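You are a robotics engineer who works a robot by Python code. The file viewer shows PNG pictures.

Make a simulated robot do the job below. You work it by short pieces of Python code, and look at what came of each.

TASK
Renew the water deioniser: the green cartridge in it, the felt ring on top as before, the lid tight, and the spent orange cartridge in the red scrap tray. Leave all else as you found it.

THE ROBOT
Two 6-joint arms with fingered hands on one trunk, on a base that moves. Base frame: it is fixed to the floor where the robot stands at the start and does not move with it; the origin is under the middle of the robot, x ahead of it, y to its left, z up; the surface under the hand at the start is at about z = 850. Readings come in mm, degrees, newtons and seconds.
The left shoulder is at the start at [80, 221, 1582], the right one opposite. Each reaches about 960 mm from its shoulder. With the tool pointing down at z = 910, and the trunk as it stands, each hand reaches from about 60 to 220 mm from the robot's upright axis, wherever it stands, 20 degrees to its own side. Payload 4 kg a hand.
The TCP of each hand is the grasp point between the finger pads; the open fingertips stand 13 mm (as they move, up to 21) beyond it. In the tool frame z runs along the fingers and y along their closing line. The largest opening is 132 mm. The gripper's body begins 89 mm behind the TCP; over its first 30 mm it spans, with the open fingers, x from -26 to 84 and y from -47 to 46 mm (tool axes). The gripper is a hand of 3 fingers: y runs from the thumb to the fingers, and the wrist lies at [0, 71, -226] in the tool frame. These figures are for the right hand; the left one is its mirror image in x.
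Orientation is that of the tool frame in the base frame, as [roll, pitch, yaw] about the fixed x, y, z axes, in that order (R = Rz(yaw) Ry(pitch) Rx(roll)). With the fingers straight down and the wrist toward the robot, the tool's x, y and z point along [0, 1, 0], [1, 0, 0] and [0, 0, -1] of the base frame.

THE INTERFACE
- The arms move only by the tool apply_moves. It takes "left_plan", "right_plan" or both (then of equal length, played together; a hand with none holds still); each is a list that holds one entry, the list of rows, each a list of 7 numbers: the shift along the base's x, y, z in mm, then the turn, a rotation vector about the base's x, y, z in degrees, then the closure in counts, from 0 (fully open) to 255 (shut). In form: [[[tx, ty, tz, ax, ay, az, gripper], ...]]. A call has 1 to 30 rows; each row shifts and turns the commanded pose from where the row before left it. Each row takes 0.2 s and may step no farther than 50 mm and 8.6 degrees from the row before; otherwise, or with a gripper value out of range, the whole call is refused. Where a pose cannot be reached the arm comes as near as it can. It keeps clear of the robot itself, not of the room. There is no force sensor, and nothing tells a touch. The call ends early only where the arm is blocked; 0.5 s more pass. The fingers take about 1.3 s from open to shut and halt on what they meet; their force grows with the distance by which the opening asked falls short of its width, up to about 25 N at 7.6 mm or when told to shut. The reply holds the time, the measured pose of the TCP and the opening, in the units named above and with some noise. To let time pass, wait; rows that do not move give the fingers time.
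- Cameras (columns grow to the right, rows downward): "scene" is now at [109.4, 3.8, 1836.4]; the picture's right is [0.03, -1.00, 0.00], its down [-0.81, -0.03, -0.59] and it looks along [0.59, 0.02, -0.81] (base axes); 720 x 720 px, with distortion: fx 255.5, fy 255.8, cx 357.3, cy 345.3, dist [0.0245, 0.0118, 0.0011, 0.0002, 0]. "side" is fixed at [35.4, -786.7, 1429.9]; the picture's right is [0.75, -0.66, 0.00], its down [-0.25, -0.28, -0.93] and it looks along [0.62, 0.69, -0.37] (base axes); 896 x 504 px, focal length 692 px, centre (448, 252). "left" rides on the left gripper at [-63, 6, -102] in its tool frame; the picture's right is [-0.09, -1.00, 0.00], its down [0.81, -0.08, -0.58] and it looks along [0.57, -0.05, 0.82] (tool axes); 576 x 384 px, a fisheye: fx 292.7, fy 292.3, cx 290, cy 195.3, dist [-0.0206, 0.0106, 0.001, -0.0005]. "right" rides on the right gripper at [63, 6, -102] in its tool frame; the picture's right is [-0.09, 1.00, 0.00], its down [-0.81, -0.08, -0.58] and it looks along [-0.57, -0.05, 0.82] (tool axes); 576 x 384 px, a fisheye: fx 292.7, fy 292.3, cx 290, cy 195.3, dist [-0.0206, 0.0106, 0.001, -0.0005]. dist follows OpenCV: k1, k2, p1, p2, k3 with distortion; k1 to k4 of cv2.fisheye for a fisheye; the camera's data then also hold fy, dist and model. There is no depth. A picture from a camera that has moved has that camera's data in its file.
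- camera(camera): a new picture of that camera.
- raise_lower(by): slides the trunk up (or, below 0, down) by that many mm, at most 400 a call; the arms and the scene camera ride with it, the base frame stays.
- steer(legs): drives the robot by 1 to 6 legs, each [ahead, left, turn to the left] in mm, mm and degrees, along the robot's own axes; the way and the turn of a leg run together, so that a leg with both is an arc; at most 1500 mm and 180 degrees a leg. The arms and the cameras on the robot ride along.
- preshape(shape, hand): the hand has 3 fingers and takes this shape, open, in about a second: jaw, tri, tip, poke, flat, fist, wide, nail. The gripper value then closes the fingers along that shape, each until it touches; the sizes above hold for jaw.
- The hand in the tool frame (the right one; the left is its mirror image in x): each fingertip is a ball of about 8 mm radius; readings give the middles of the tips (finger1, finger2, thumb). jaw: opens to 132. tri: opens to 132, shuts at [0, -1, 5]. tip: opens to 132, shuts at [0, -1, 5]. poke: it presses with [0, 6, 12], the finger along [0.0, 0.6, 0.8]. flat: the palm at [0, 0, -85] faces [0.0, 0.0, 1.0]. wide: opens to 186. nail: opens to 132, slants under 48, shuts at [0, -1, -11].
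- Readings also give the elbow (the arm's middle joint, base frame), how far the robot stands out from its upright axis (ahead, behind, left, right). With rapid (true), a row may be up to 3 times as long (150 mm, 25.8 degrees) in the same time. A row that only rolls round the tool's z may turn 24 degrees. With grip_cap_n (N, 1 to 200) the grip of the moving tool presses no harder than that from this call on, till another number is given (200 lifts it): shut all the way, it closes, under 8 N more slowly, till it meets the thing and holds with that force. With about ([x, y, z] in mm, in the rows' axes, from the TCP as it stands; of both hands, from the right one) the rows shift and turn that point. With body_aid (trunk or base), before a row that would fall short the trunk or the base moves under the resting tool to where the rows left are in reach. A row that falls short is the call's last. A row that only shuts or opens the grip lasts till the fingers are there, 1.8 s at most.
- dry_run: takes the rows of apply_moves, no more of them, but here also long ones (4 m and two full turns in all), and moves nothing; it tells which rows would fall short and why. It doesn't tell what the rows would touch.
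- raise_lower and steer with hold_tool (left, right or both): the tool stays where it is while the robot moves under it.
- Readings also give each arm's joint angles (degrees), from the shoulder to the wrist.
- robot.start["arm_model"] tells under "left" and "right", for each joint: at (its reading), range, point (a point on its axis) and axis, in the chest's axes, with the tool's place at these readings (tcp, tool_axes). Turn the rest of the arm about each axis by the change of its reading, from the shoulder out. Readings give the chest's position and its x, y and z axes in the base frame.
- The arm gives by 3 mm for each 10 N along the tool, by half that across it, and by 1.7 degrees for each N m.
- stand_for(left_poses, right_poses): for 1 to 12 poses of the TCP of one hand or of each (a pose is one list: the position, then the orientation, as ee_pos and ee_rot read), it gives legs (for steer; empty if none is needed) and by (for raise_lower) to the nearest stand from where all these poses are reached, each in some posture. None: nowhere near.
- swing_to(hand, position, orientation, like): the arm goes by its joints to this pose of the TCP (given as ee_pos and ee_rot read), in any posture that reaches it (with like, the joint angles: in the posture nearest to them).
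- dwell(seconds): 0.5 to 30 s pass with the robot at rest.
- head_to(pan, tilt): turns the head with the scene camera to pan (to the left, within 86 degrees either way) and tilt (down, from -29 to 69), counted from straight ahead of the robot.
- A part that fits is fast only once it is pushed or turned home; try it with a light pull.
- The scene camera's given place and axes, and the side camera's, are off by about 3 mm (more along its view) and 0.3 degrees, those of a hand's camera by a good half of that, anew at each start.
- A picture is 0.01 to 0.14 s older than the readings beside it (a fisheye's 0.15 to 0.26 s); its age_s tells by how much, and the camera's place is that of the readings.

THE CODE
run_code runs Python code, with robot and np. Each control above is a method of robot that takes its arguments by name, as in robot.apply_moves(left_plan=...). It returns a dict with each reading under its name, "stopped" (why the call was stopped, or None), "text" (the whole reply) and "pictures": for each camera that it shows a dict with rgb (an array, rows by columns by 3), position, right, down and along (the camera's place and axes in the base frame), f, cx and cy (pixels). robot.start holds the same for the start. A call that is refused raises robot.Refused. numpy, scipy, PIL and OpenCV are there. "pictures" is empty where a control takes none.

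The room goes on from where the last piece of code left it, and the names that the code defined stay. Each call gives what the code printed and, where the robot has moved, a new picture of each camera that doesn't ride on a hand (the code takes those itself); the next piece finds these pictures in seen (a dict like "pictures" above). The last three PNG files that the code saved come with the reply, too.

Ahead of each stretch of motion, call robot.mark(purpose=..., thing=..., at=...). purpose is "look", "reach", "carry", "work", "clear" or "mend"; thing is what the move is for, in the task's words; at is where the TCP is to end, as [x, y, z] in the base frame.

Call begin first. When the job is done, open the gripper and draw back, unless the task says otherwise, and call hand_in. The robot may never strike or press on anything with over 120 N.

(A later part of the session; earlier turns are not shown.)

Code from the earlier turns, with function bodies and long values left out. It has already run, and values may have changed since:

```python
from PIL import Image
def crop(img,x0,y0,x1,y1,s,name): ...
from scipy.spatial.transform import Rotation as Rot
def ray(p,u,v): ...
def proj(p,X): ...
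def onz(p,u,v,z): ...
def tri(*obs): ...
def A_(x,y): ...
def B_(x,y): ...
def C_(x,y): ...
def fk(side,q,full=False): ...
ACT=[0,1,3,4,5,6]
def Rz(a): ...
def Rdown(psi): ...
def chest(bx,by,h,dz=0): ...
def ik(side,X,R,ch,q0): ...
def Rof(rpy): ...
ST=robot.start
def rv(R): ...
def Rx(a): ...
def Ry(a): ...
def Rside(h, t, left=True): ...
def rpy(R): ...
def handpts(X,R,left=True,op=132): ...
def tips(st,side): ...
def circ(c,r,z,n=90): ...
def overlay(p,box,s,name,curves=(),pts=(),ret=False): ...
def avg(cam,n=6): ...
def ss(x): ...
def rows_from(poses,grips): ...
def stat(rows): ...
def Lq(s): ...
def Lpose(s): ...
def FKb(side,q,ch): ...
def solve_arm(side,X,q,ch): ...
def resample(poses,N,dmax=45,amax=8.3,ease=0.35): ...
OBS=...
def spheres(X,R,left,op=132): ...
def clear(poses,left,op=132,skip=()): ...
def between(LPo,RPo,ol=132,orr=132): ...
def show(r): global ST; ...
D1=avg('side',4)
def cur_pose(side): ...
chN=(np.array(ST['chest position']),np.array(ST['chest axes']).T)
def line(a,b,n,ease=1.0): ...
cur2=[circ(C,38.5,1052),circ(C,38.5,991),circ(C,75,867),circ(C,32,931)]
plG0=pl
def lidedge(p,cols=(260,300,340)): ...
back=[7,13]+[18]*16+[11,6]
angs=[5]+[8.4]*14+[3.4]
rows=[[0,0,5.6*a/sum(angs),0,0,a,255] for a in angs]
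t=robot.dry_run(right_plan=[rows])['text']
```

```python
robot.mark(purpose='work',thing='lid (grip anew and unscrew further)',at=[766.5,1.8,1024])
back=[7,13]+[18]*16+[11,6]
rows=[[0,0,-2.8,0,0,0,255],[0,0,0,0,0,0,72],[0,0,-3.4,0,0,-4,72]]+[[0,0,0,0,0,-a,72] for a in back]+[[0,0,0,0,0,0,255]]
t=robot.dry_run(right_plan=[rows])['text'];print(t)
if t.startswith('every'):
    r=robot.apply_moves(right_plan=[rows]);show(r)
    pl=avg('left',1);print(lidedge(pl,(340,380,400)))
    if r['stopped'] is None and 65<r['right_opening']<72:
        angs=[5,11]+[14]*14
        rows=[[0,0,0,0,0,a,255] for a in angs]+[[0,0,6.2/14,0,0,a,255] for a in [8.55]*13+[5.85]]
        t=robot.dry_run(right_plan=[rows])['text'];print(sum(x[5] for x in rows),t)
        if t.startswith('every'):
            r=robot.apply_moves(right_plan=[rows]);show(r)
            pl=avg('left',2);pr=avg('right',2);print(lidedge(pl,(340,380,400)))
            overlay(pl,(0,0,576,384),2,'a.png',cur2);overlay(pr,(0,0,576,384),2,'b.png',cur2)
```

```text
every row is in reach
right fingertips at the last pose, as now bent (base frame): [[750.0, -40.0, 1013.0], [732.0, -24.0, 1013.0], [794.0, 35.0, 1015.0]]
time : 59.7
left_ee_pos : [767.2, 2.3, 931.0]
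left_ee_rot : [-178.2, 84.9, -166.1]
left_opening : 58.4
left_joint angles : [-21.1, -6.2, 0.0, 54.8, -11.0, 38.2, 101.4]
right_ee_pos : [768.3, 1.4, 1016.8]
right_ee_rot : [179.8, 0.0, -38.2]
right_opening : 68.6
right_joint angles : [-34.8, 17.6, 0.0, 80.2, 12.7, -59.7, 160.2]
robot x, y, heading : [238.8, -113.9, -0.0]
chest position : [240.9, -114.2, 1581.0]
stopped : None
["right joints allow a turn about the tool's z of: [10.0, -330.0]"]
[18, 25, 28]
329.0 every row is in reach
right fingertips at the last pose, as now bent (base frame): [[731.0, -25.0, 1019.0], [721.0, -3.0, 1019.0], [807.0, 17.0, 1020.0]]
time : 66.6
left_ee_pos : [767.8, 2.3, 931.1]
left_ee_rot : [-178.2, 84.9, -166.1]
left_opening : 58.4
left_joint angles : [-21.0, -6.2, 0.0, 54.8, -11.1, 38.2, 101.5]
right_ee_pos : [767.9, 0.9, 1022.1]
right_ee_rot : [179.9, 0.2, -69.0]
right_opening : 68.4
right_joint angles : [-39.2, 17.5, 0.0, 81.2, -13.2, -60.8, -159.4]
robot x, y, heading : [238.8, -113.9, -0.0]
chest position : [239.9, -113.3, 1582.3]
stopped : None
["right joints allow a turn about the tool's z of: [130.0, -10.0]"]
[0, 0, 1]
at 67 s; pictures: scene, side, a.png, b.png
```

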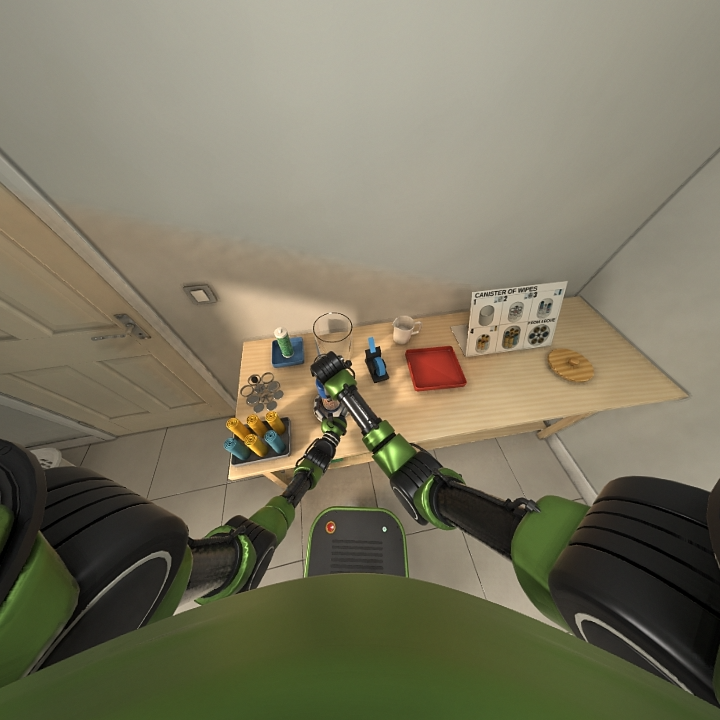

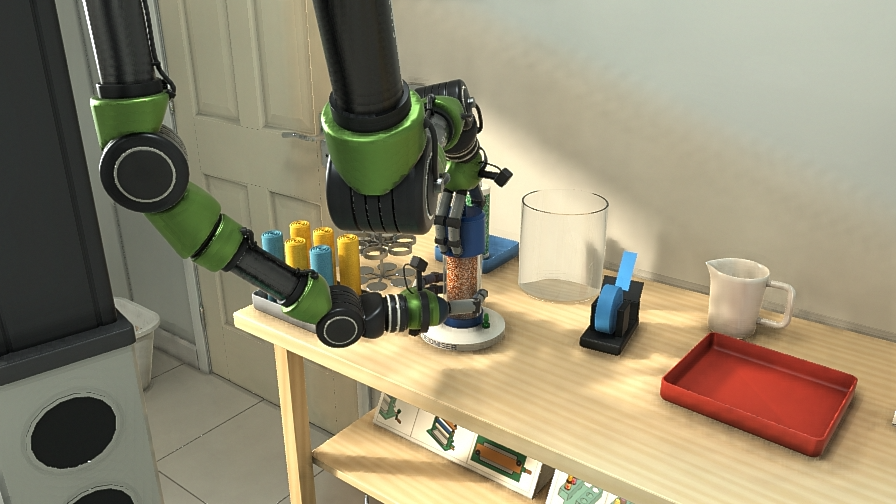

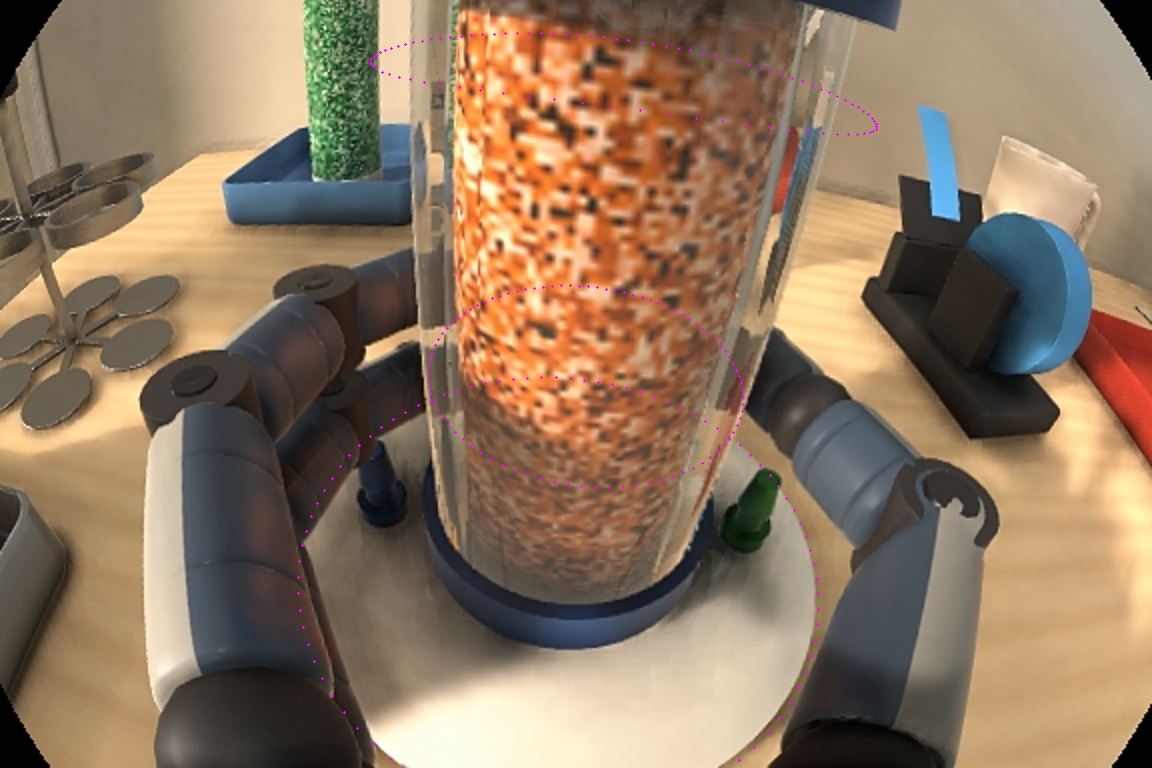

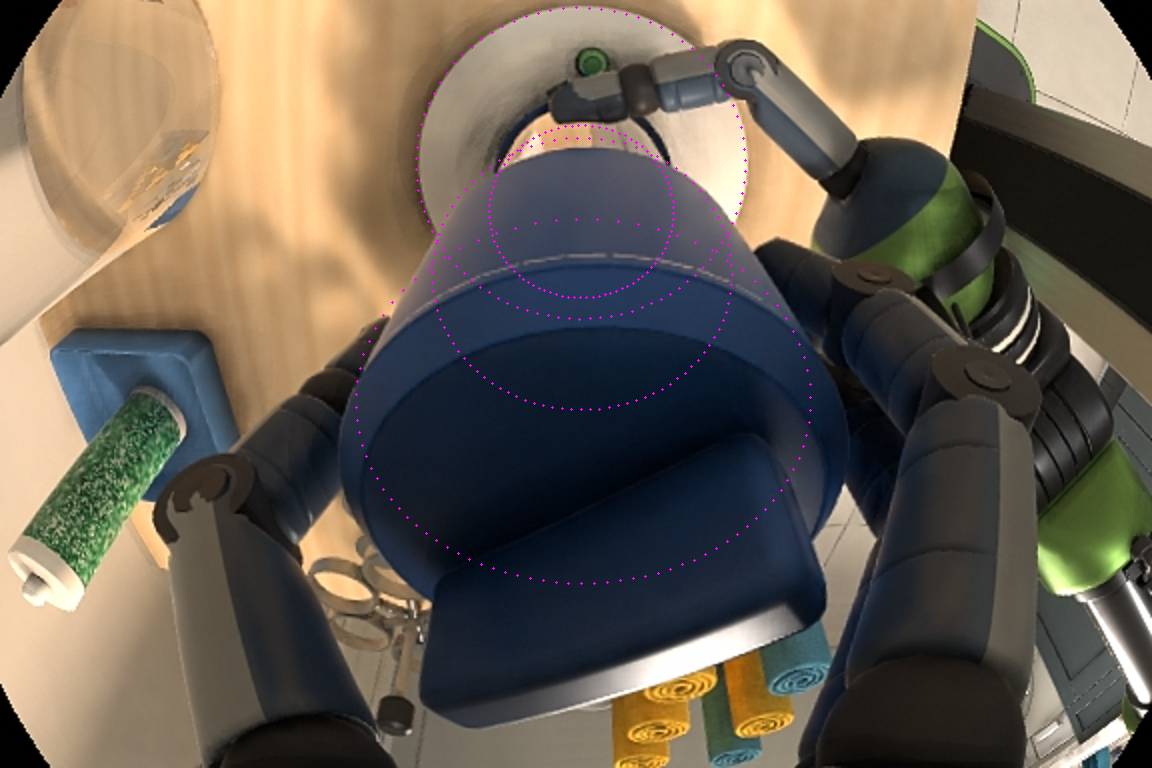

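```python
prFree=pr;STFree=ST
robot.mark(purpose='carry',thing='lid',at=[767,2,1100])
rows=[[0,0,dz,0,0,0,255] for dz in (3,6,10,14,16,16,12)]
r=robot.apply_moves(right_plan=[rows]);show(r)
D=avg('side',4);pl=avg('left',1);pr=avg('right',2);Sx=avg('scene',3)
overlay(D,(420,150,510,290),8,'a.png',[]);overlay(pr,(0,0,576,384),2,'b.png',[]);overlay(Sx,(290,360,370,440),10,'c.png',[])
```

```text
time : 68.5
left_ee_pos : [767.8, 2.3, 931.1]
left_ee_rot : [-178.2, 84.9, -166.1]
left_opening : 58.3
left_joint angles : [-21.1, -6.1, 0.0, 54.7, -11.1, 38.2, 101.4]
right_ee_pos : [766.2, 1.3, 1101.1]
right_ee_rot : [179.8, 0.2, -69.1]
right_opening : 68.4
right_joint angles : [-39.1, 19.2, 0.0, 91.8, -12.0, -72.8, -162.3]
robot x, y, heading : [238.8, -113.9, -0.0]
chest position : [239.8, -112.8, 1582.3]
stopped : None
["right joints allow a turn about the tool's z of: [90.0, 0.0]"]
at 69 s; pictures: scene, side, a.png, b.png, c.png
```

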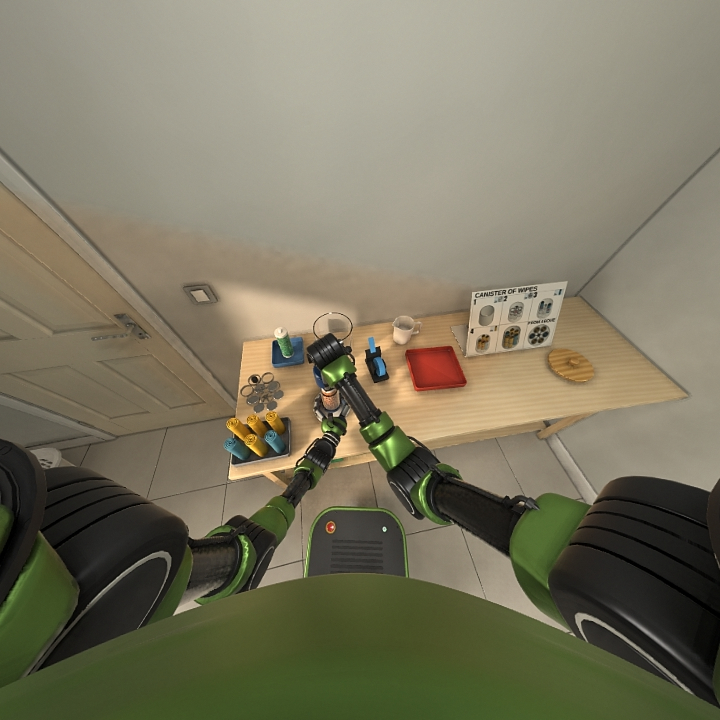

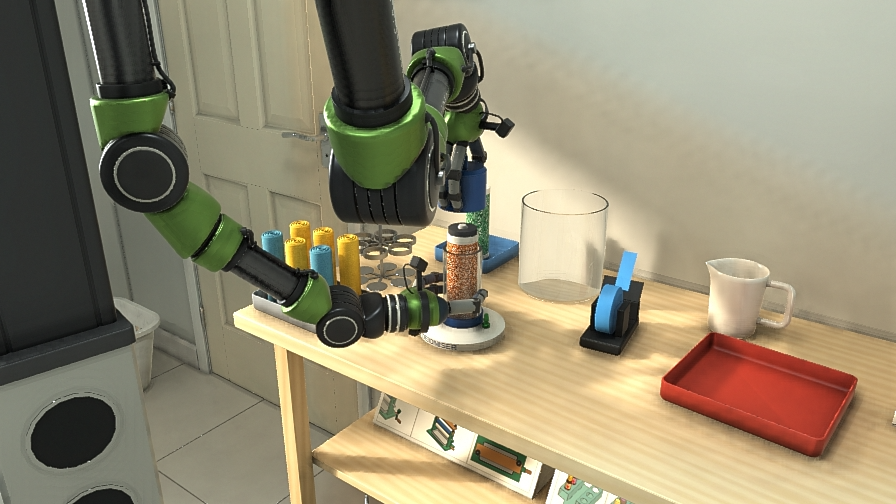

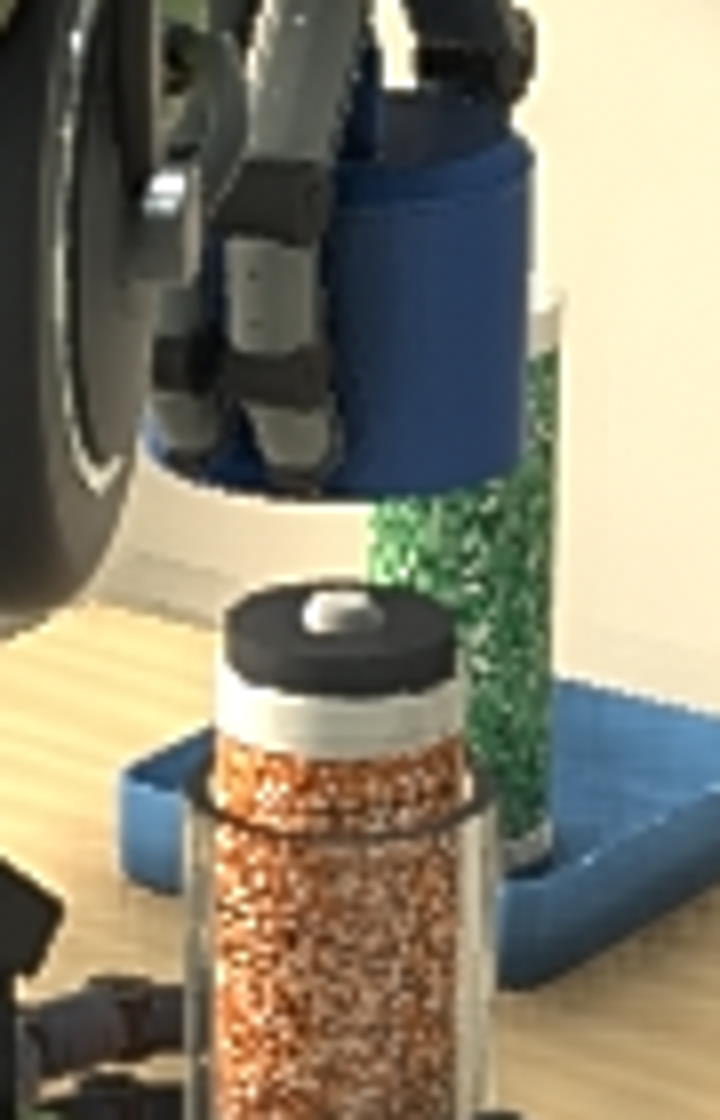

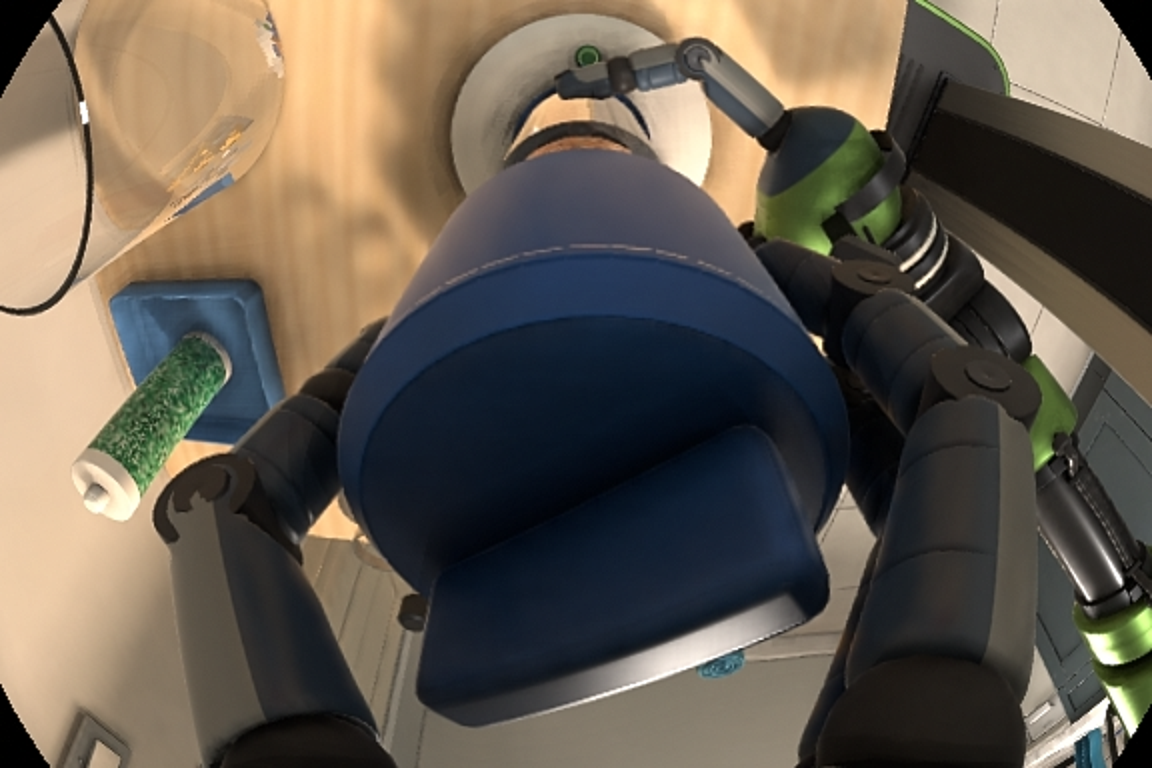

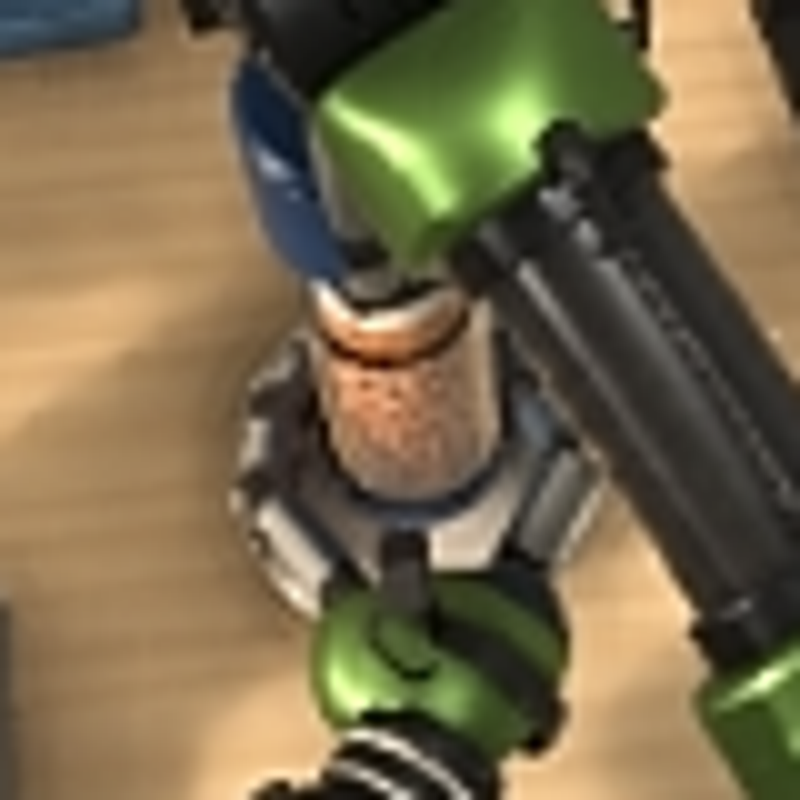

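```python
prLift=pr;DLift=D
def spline_path(keys,n,ease=0.6,**kw):
    # keys: list of (pos,R); corners rounded by Chaikin-like smoothing
    fine=[]
    for a,b in zip(keys[:-1],keys[1:]):
        m=max(2,int(max(np.linalg.norm(b[0]-a[0])/2,np.linalg.norm(rv(b[1]@a[1].T))/.6)))
        fine+=line(a,b,m,0)[:-1]
    fine.append(keys[-1])
    w=kw.pop('round',12)
    ps=np.array([p[0] for p in fine]);qs=Rot.from_matrix(np.array([p[1] for p in fine]));out=[]
    for i in range(len(fine)):
        k=min(w,i,len(fine)-1-i)
        out.append((ps[i-k:i+k+1].mean(0),qs[i-k:i+k+1].mean().as_matrix()))
    return resample(out,n,ease=ease,**kw)[0]
def K(x,y,z,R): return (np.array([x,y,z],float),R)
def ikpath(side,poses,q=None,every=2):
    q=np.array(ST[side+'_joint angles']) if q is None else q;out=[]
    for i,(X,R) in enumerate(poses):
        if i%every and i!=len(poses)-1: continue
        q,e=ik(side,X,R,chN,q);out.append((i,q[ACT].round().astype(int).tolist(),round(e,1)))
    return out,q
chN=(np.array([240.2,-113.2,1582.]),np.eye(3))
LID=np.array([715.,-200.])
RPo=spline_path([cur_pose('right'),K(728,-150,1092,Rdown(180)),K(*LID,1020,Rdown(168)),K(*LID,880,Rdown(168))],15)
print([p[0].round().tolist() for p in RPo])
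rows=rows_from(RPo,[255]*30)+[[0,0,-6,0,0,0,255],[0,0,-3,0,0,0,255]];print(stat(rows))
Lh=cur_pose('left')
print(clear(RPo,False,70,('deion',)),between([Lh]*len(RPo),RPo,60,70))
t=robot.dry_run(right_plan=[rows])['text'];print(t)
if t.startswith('every'):
    robot.mark(purpose='carry',thing='lid',at=[715,-200,869])
    r=robot.apply_moves(right_plan=[rows]);show(r)
    D=avg('side',4);pr=avg('right',2);Sx=avg('scene',3)
    overlay(D,(480,260,620,400),6,'a.png',[circ(LID,38.5,850)]);overlay(pr,(0,0,576,384),2,'b.png',[circ(LID,38.5,852),circ(LID,38.5,913)])
```

```text
[[766.0, 1.0, 1101.0], [763.0, -11.0, 1100.0], [759.0, -29.0, 1099.0], [753.0, -51.0, 1098.0], [747.0, -77.0, 1096.0], [739.0, -105.0, 1095.0], [732.0, -135.0, 1092.0], [725.0, -161.0, 1075.0], [720.0, -180.0, 1049.0], [716.0, -196.0, 1021.0], [715.0, -200.0, 990.0], [715.0, -200.0, 961.0], [715.0, -200.0, 934.0], [715.0, -200.0, 911.0], [715.0, -200.0, 893.0], [715.0, -200.0, 880.0]]
(17, np.float64(32.9), np.float64(4.8))
[('table', (14, 15)), ('tape', (103, 15)), ('dbase', (116, 15)), ('glass', (126, 0)), ('roll2', (193, 0))] (68, 2)
every row is in reach
right fingertips at the last pose, as now bent (base frame): [[672.0, -203.0, 865.0], [676.0, -179.0, 865.0], [758.0, -209.0, 867.0]]
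time : 72.4
left_ee_pos : [767.8, 2.3, 931.1]
left_ee_rot : [-179.1, 85.0, -166.9]
left_opening : 58.3
left_joint angles : [-21.0, -6.1, 0.0, 54.7, -11.2, 38.2, 101.5]
right_ee_pos : [716.3, -200.5, 870.6]
right_ee_rot : [180.0, -0.3, -101.7]
right_opening : 68.4
right_joint angles : [-24.6, -0.5, 0.0, 78.2, -31.1, -48.2, -128.8]
robot x, y, heading : [238.8, -113.9, -0.0]
chest position : [240.9, -113.6, 1581.8]
stopped : None
["right joints allow a turn about the tool's z of: [320.0, -20.0]"]
at 72 s; pictures: scene, side, a.png, b.png
```

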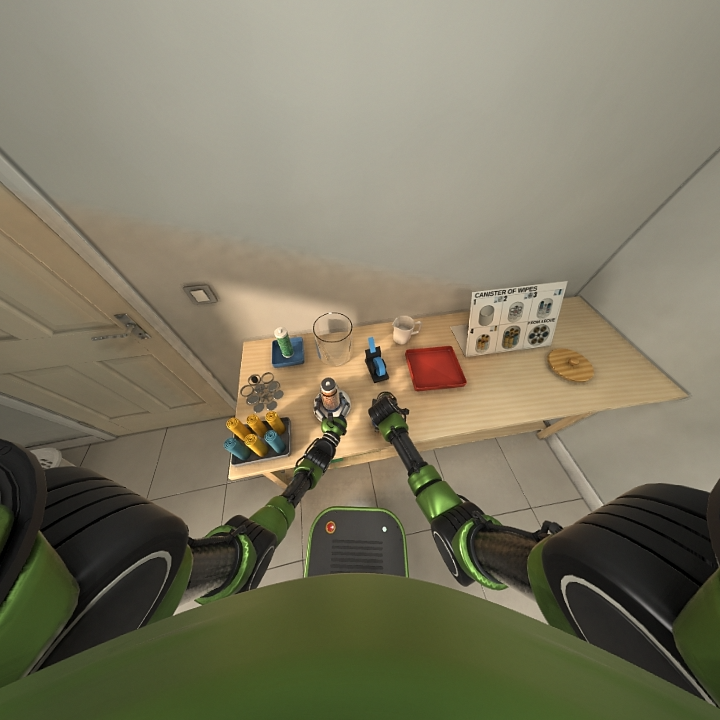

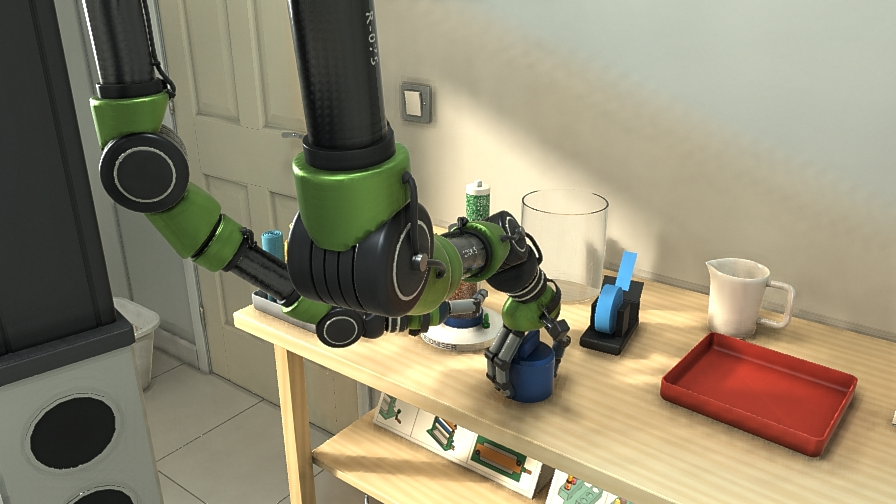

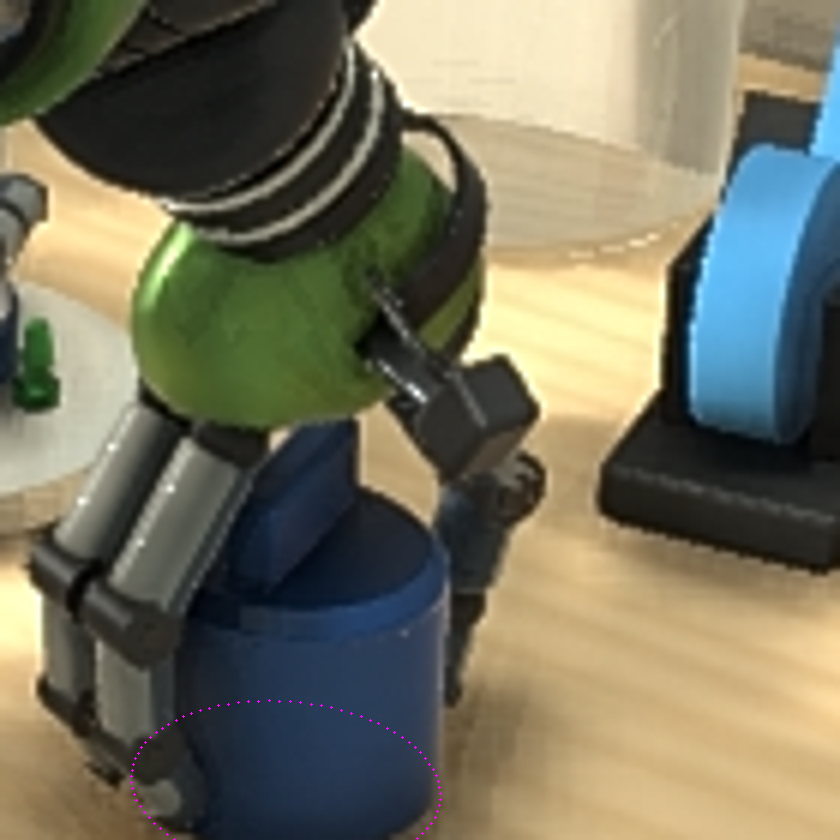

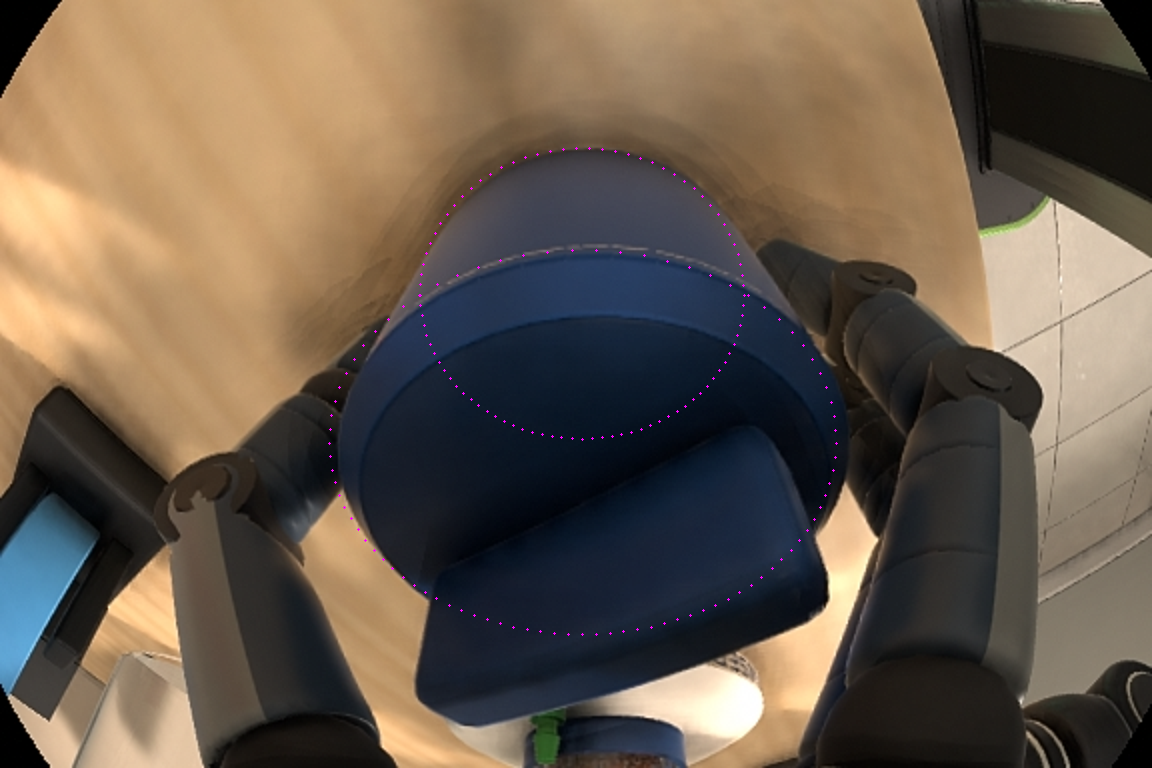

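```python
def sidecorr(p):
    q=dict(p);q['cx']=p['cx']-0.8;return q
C=np.array([767.,1.5])
cur=[circ(C,32.5,1004),circ(C,28,1004),circ(C,25.5,1033),circ(C,25.5,1021),circ(C,24,1041),circ(C,8,1045)]
overlay(sidecorr(DLift),(435,212,490,267),16,'a.png',cur)
G=np.array([1013.,226.])
curG=lambda G,zt=1014:[circ(G,25.5,zt),circ(G,25.5,zt-12),circ(G,25.5,854),circ(G,8,zt+12)]
ims=[overlay(prLift,(20,150,140,270),5,'',curG(G),ret=True),overlay(prFree,(0,185,120,305),5,'',curG(G),ret=True)]
ims2=[overlay(sidecorr(D1),(440,170,530,260),600/90,'',curG(G),ret=True),overlay(plG0,(112,0,232,120),5,'',curG(G),ret=True)]
Image.fromarray(np.vstack([np.hstack(ims),np.hstack(ims2)])).save('b.png')
overlay(Sx,(260,310,480,430),5,'c.png',curG(G)+cur[:1])
```

```text
at 72 s; pictures: a.png, b.png, c.png
```

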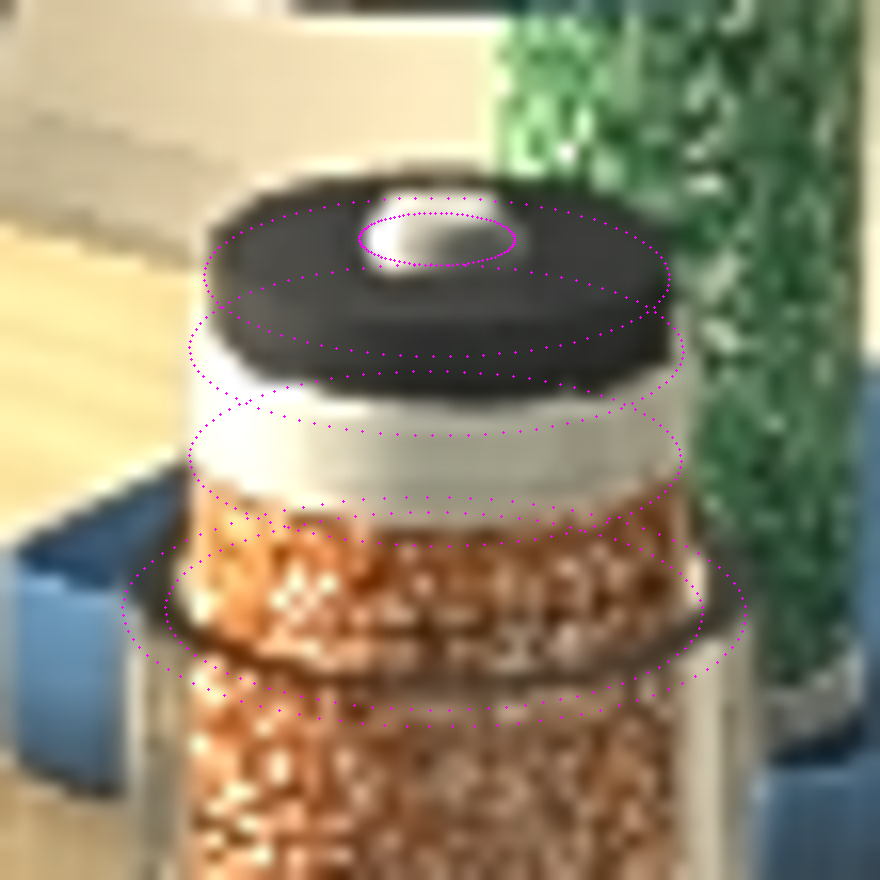

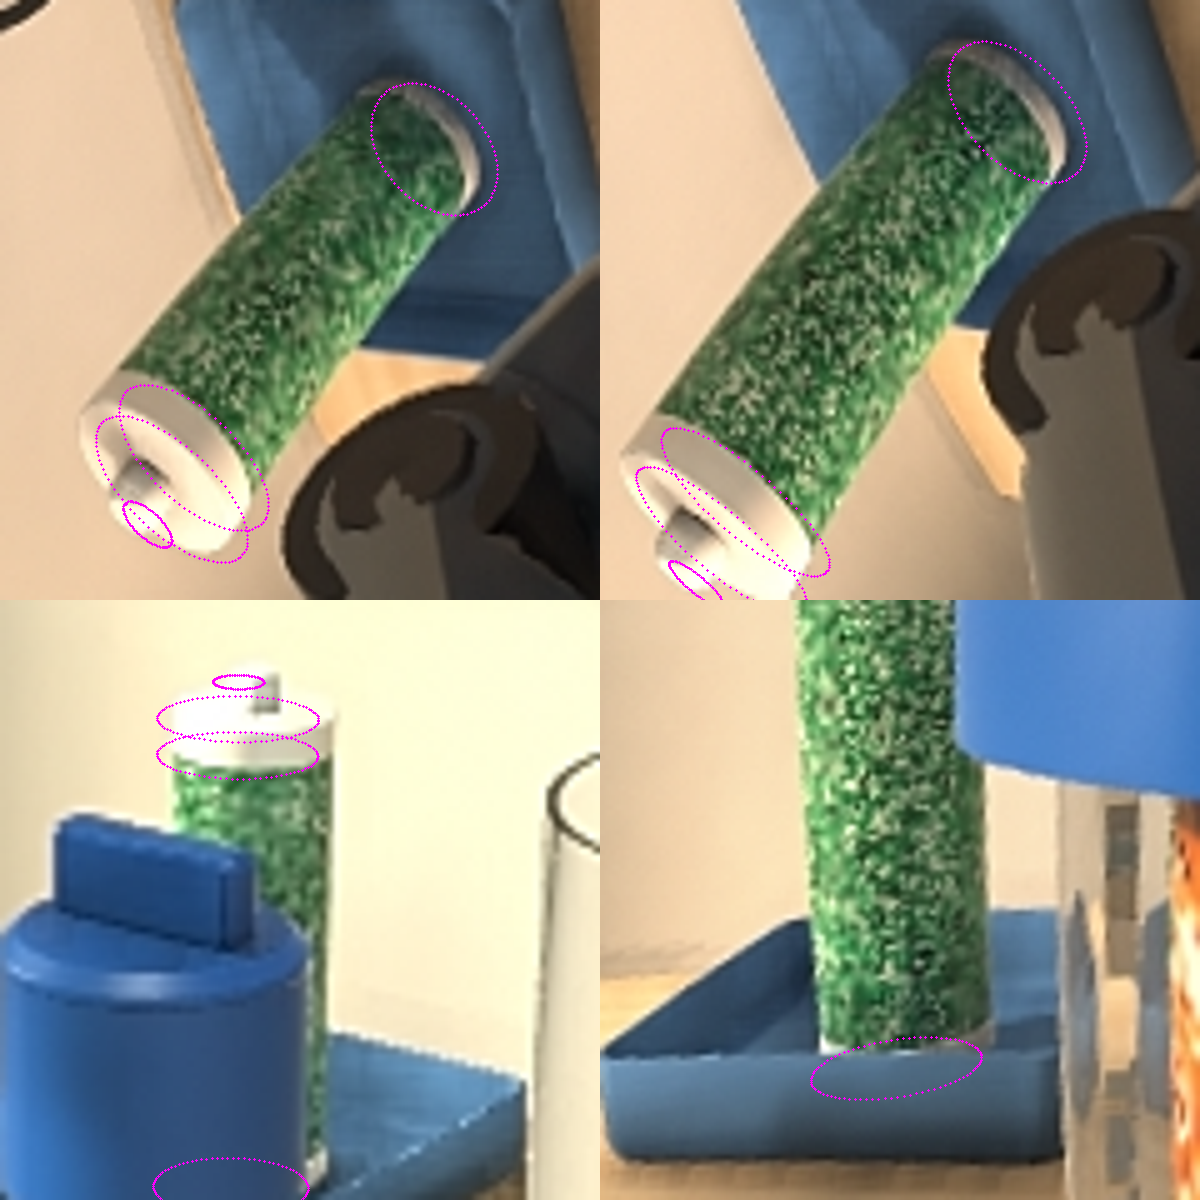

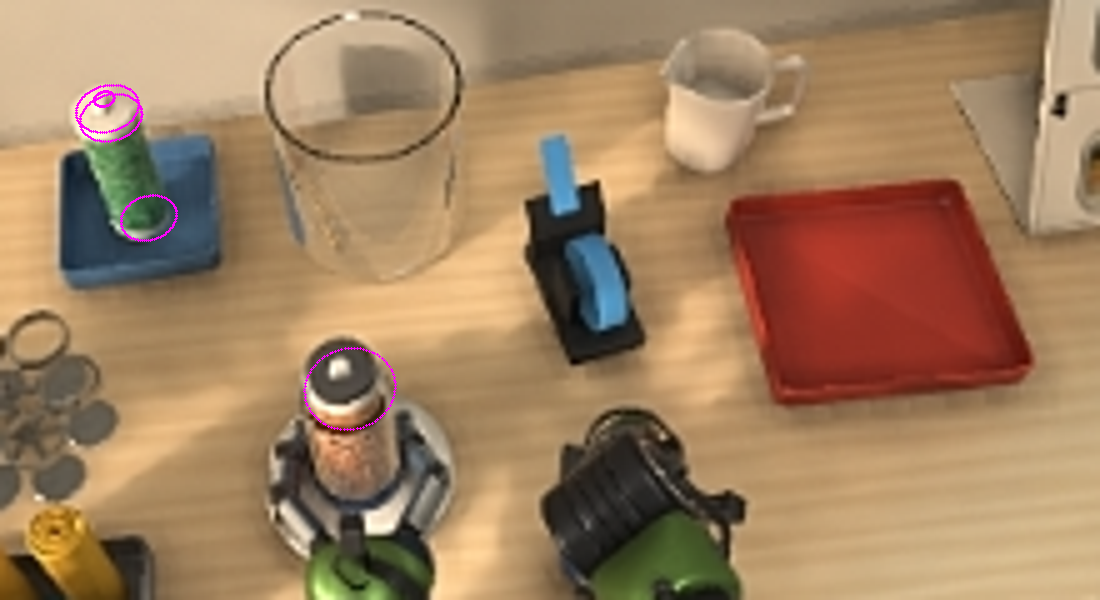

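```python
robot.mark(purpose='carry',thing='lid (set down)',at=[715,-200,869])
r=robot.apply_moves(right_plan=[[[0,0,-2,0,0,0,255],[0,0,0,0,0,0,75]]]);show(r)
prLidDown=avg('right',2);STLidDown=ST
OBS['deion']=(767,1.5,34,1049);OBS['lid']=(715,-200,39,940);OBS['green']=(1018,225,27,1030)
RPo=spline_path([cur_pose('right'),K(*LID,1010,Rdown(168)),K(750,-70,1085,Rdown(168)),K(*C,1078,Rdown(168))],13)
rows=rows_from(RPo,[75]*6+[95]*30);print(stat(rows),clear(RPo,False,93),between([cur_pose('left')]*len(RPo),RPo,60,90))
t=robot.dry_run(right_plan=[rows])['text'];print(t)
if t.startswith('every'):
    robot.mark(purpose='reach',thing='orange cartridge',at=[767,1.5,1027])
    r=robot.apply_moves(right_plan=[rows]);show(r)
    pr=avg('right',3)
    curO=lambda c:[circ(C,32.5,1006),circ(c,25.5,1035),circ(c,24,1043),circ(c,8,1047)]
    overlay(pr,(190,40,390,240),5,'a.png',curO(C));overlay(pr,(0,0,576,384),2,'b.png',[])
    overlay(prLidDown,(0,0,576,384),2,'c.png',[circ(LID,38.5,851),circ(LID,38.5,912)])
```

```text
time : 73.7
left_ee_pos : [767.8, 2.3, 931.1]
left_ee_rot : [-179.1, 85.0, -166.9]
left_opening : 58.3
left_joint angles : [-21.0, -6.1, 0.0, 54.7, -11.2, 38.2, 101.5]
right_ee_pos : [715.1, -201.4, 868.8]
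right_ee_rot : [180.0, -0.3, -101.7]
right_opening : 92.3
right_joint angles : [-24.6, -0.3, 0.0, 77.6, -31.3, -47.8, -128.6]
robot x, y, heading : [238.8, -113.9, -0.0]
chest position : [240.8, -113.5, 1581.8]
stopped : None
["right joints allow a turn about the tool's z of: [320.0, -20.0]"]
(13, np.float64(36.3), np.float64(0.1)) [('lid', (-12, 0)), ('table', (3, 0)), ('deion', (21, 13)), ('tape', (97, 0)), ('glass', (108, 13))] (47, 12)
every row is in reach
right fingertips at the last pose, as now bent (base frame): [[712.0, 3.0, 1072.0], [717.0, 26.0, 1072.0], [822.0, -9.0, 1074.0]]
time : 76.9
left_ee_pos : [767.8, 2.3, 931.1]
left_ee_rot : [-178.5, 85.0, -166.4]
left_opening : 58.3
left_joint angles : [-21.1, -6.1, 0.0, 54.8, -11.0, 38.2, 101.4]
right_ee_pos : [768.1, 3.6, 1077.9]
right_ee_rot : [-179.9, 0.2, -102.3]
right_opening : 82.3
right_joint angles : [-43.0, 22.3, 0.0, 83.2, -32.4, -81.3, -126.8]
robot x, y, heading : [238.8, -113.9, -0.0]
chest position : [240.3, -113.8, 1581.9]
stopped : None
["right joints allow a turn about the tool's z of: [60.0, -40.0]"]
at 77 s; pictures: scene, side, a.png, b.png, c.png
```

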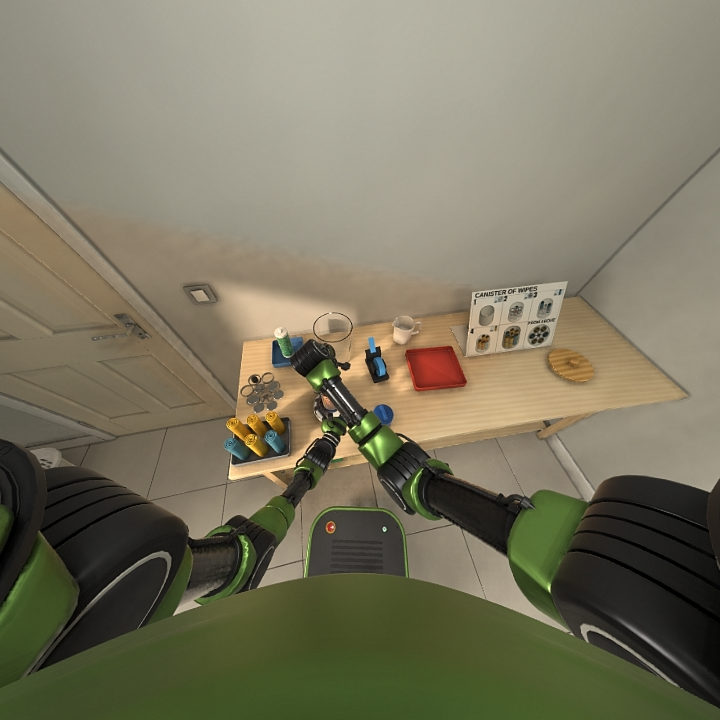

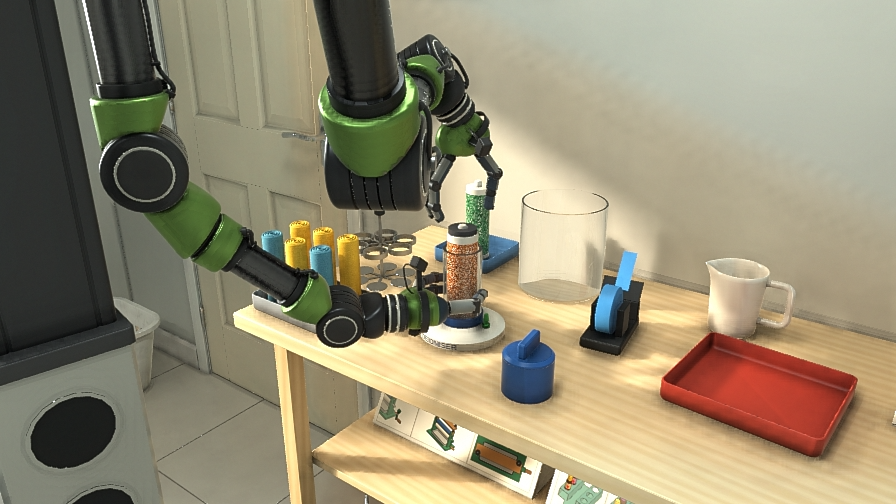

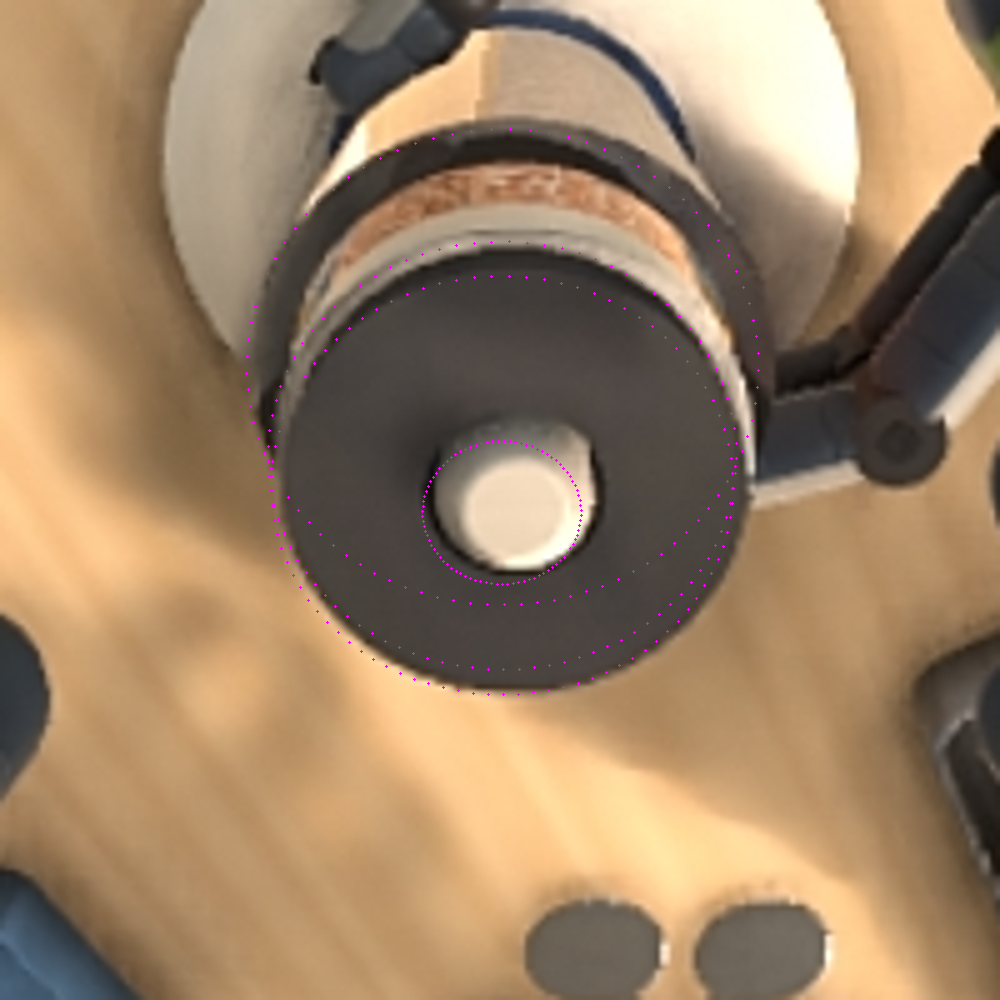

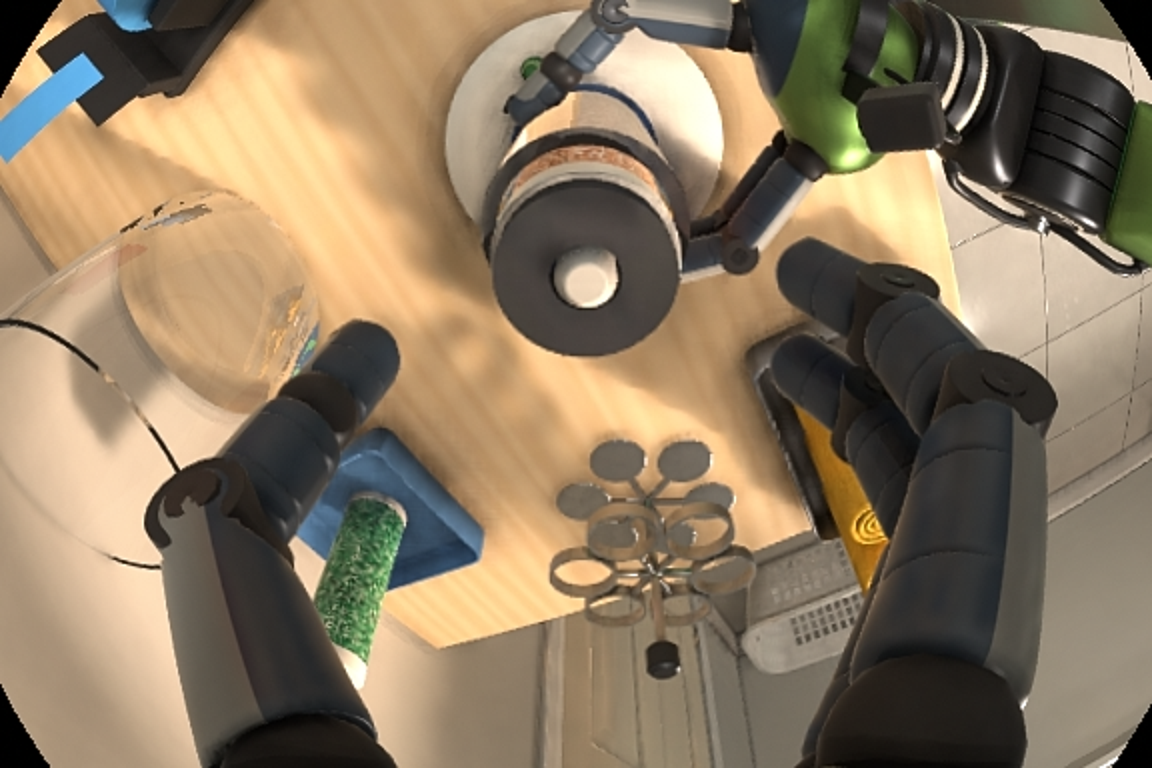

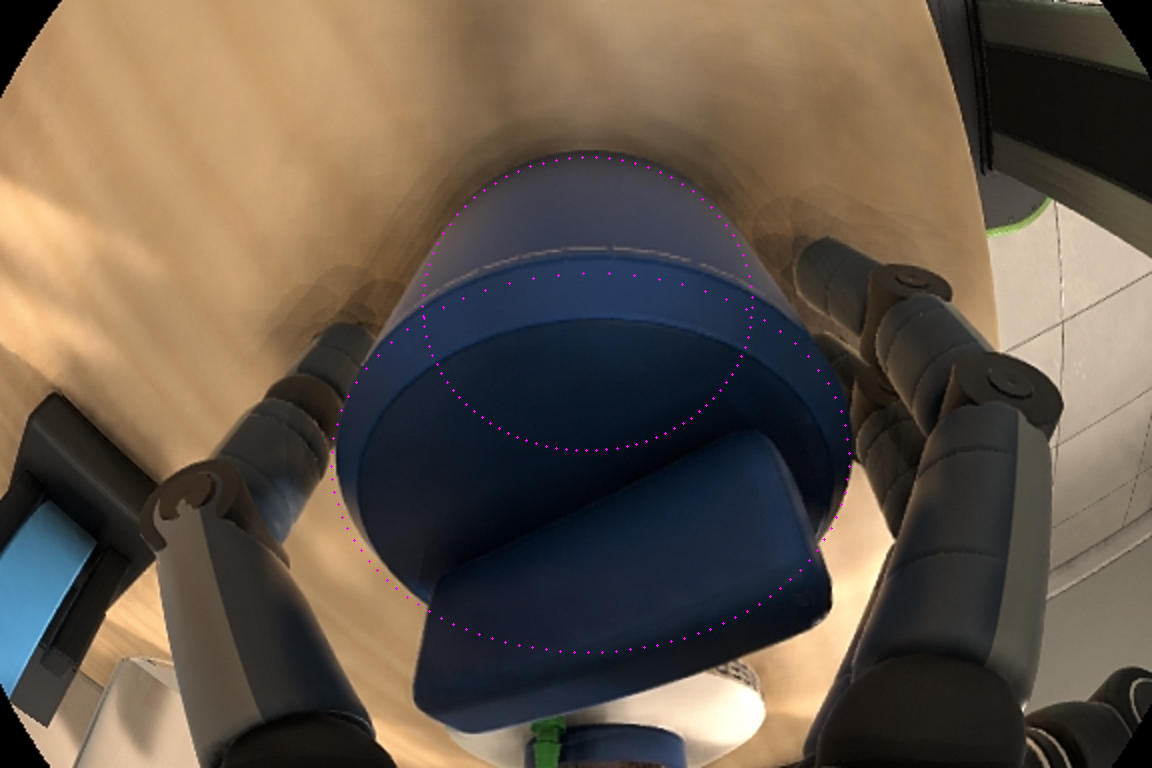

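```python
prHover=pr;STHover=ST
d=np.array([-1.8,-2.2,1027-1078.]);w=np.diff(ss(np.linspace(0,1,6)))
rows=[[*(d*k),0,0,0,100] for k in w]+[[0,0,0,0,0,0,255]]
r=robot.apply_moves(right_plan=[[list(map(float,x)) for x in rows]],grip_cap_n=18);show(r);print(r['right_fingertips'])
pr=avg('right',3);D=avg('side',3)
overlay(pr,(0,0,576,384),2,'b.png',[]);overlay(D,(410,170,520,290),8,'a.png',[])
```

```text
time : 80.5
left_ee_pos : [767.9, 2.3, 931.1]
left_ee_rot : [-178.5, 85.0, -166.4]
left_opening : 58.3
left_joint angles : [-21.1, -6.2, 0.0, 54.8, -11.0, 38.2, 101.4]
right_ee_pos : [766.6, 0.6, 1025.1]
right_ee_rot : [-179.9, 0.3, -102.3]
right_opening : 45.0
right_joint angles : [-42.9, 21.1, 0.0, 76.5, -33.2, -74.5, -122.4]
robot x, y, heading : [238.8, -113.9, -0.0]
chest position : [240.5, -113.9, 1581.9]
stopped : None
["right joints allow a turn about the tool's z of: [90.0, -40.0]"]
[[12.0, 30.3, 5.3], [-12.1, 30.2, 5.3], [0.0, -29.5, 2.8]]
at 80 s; pictures: scene, side, b.png, a.png
```

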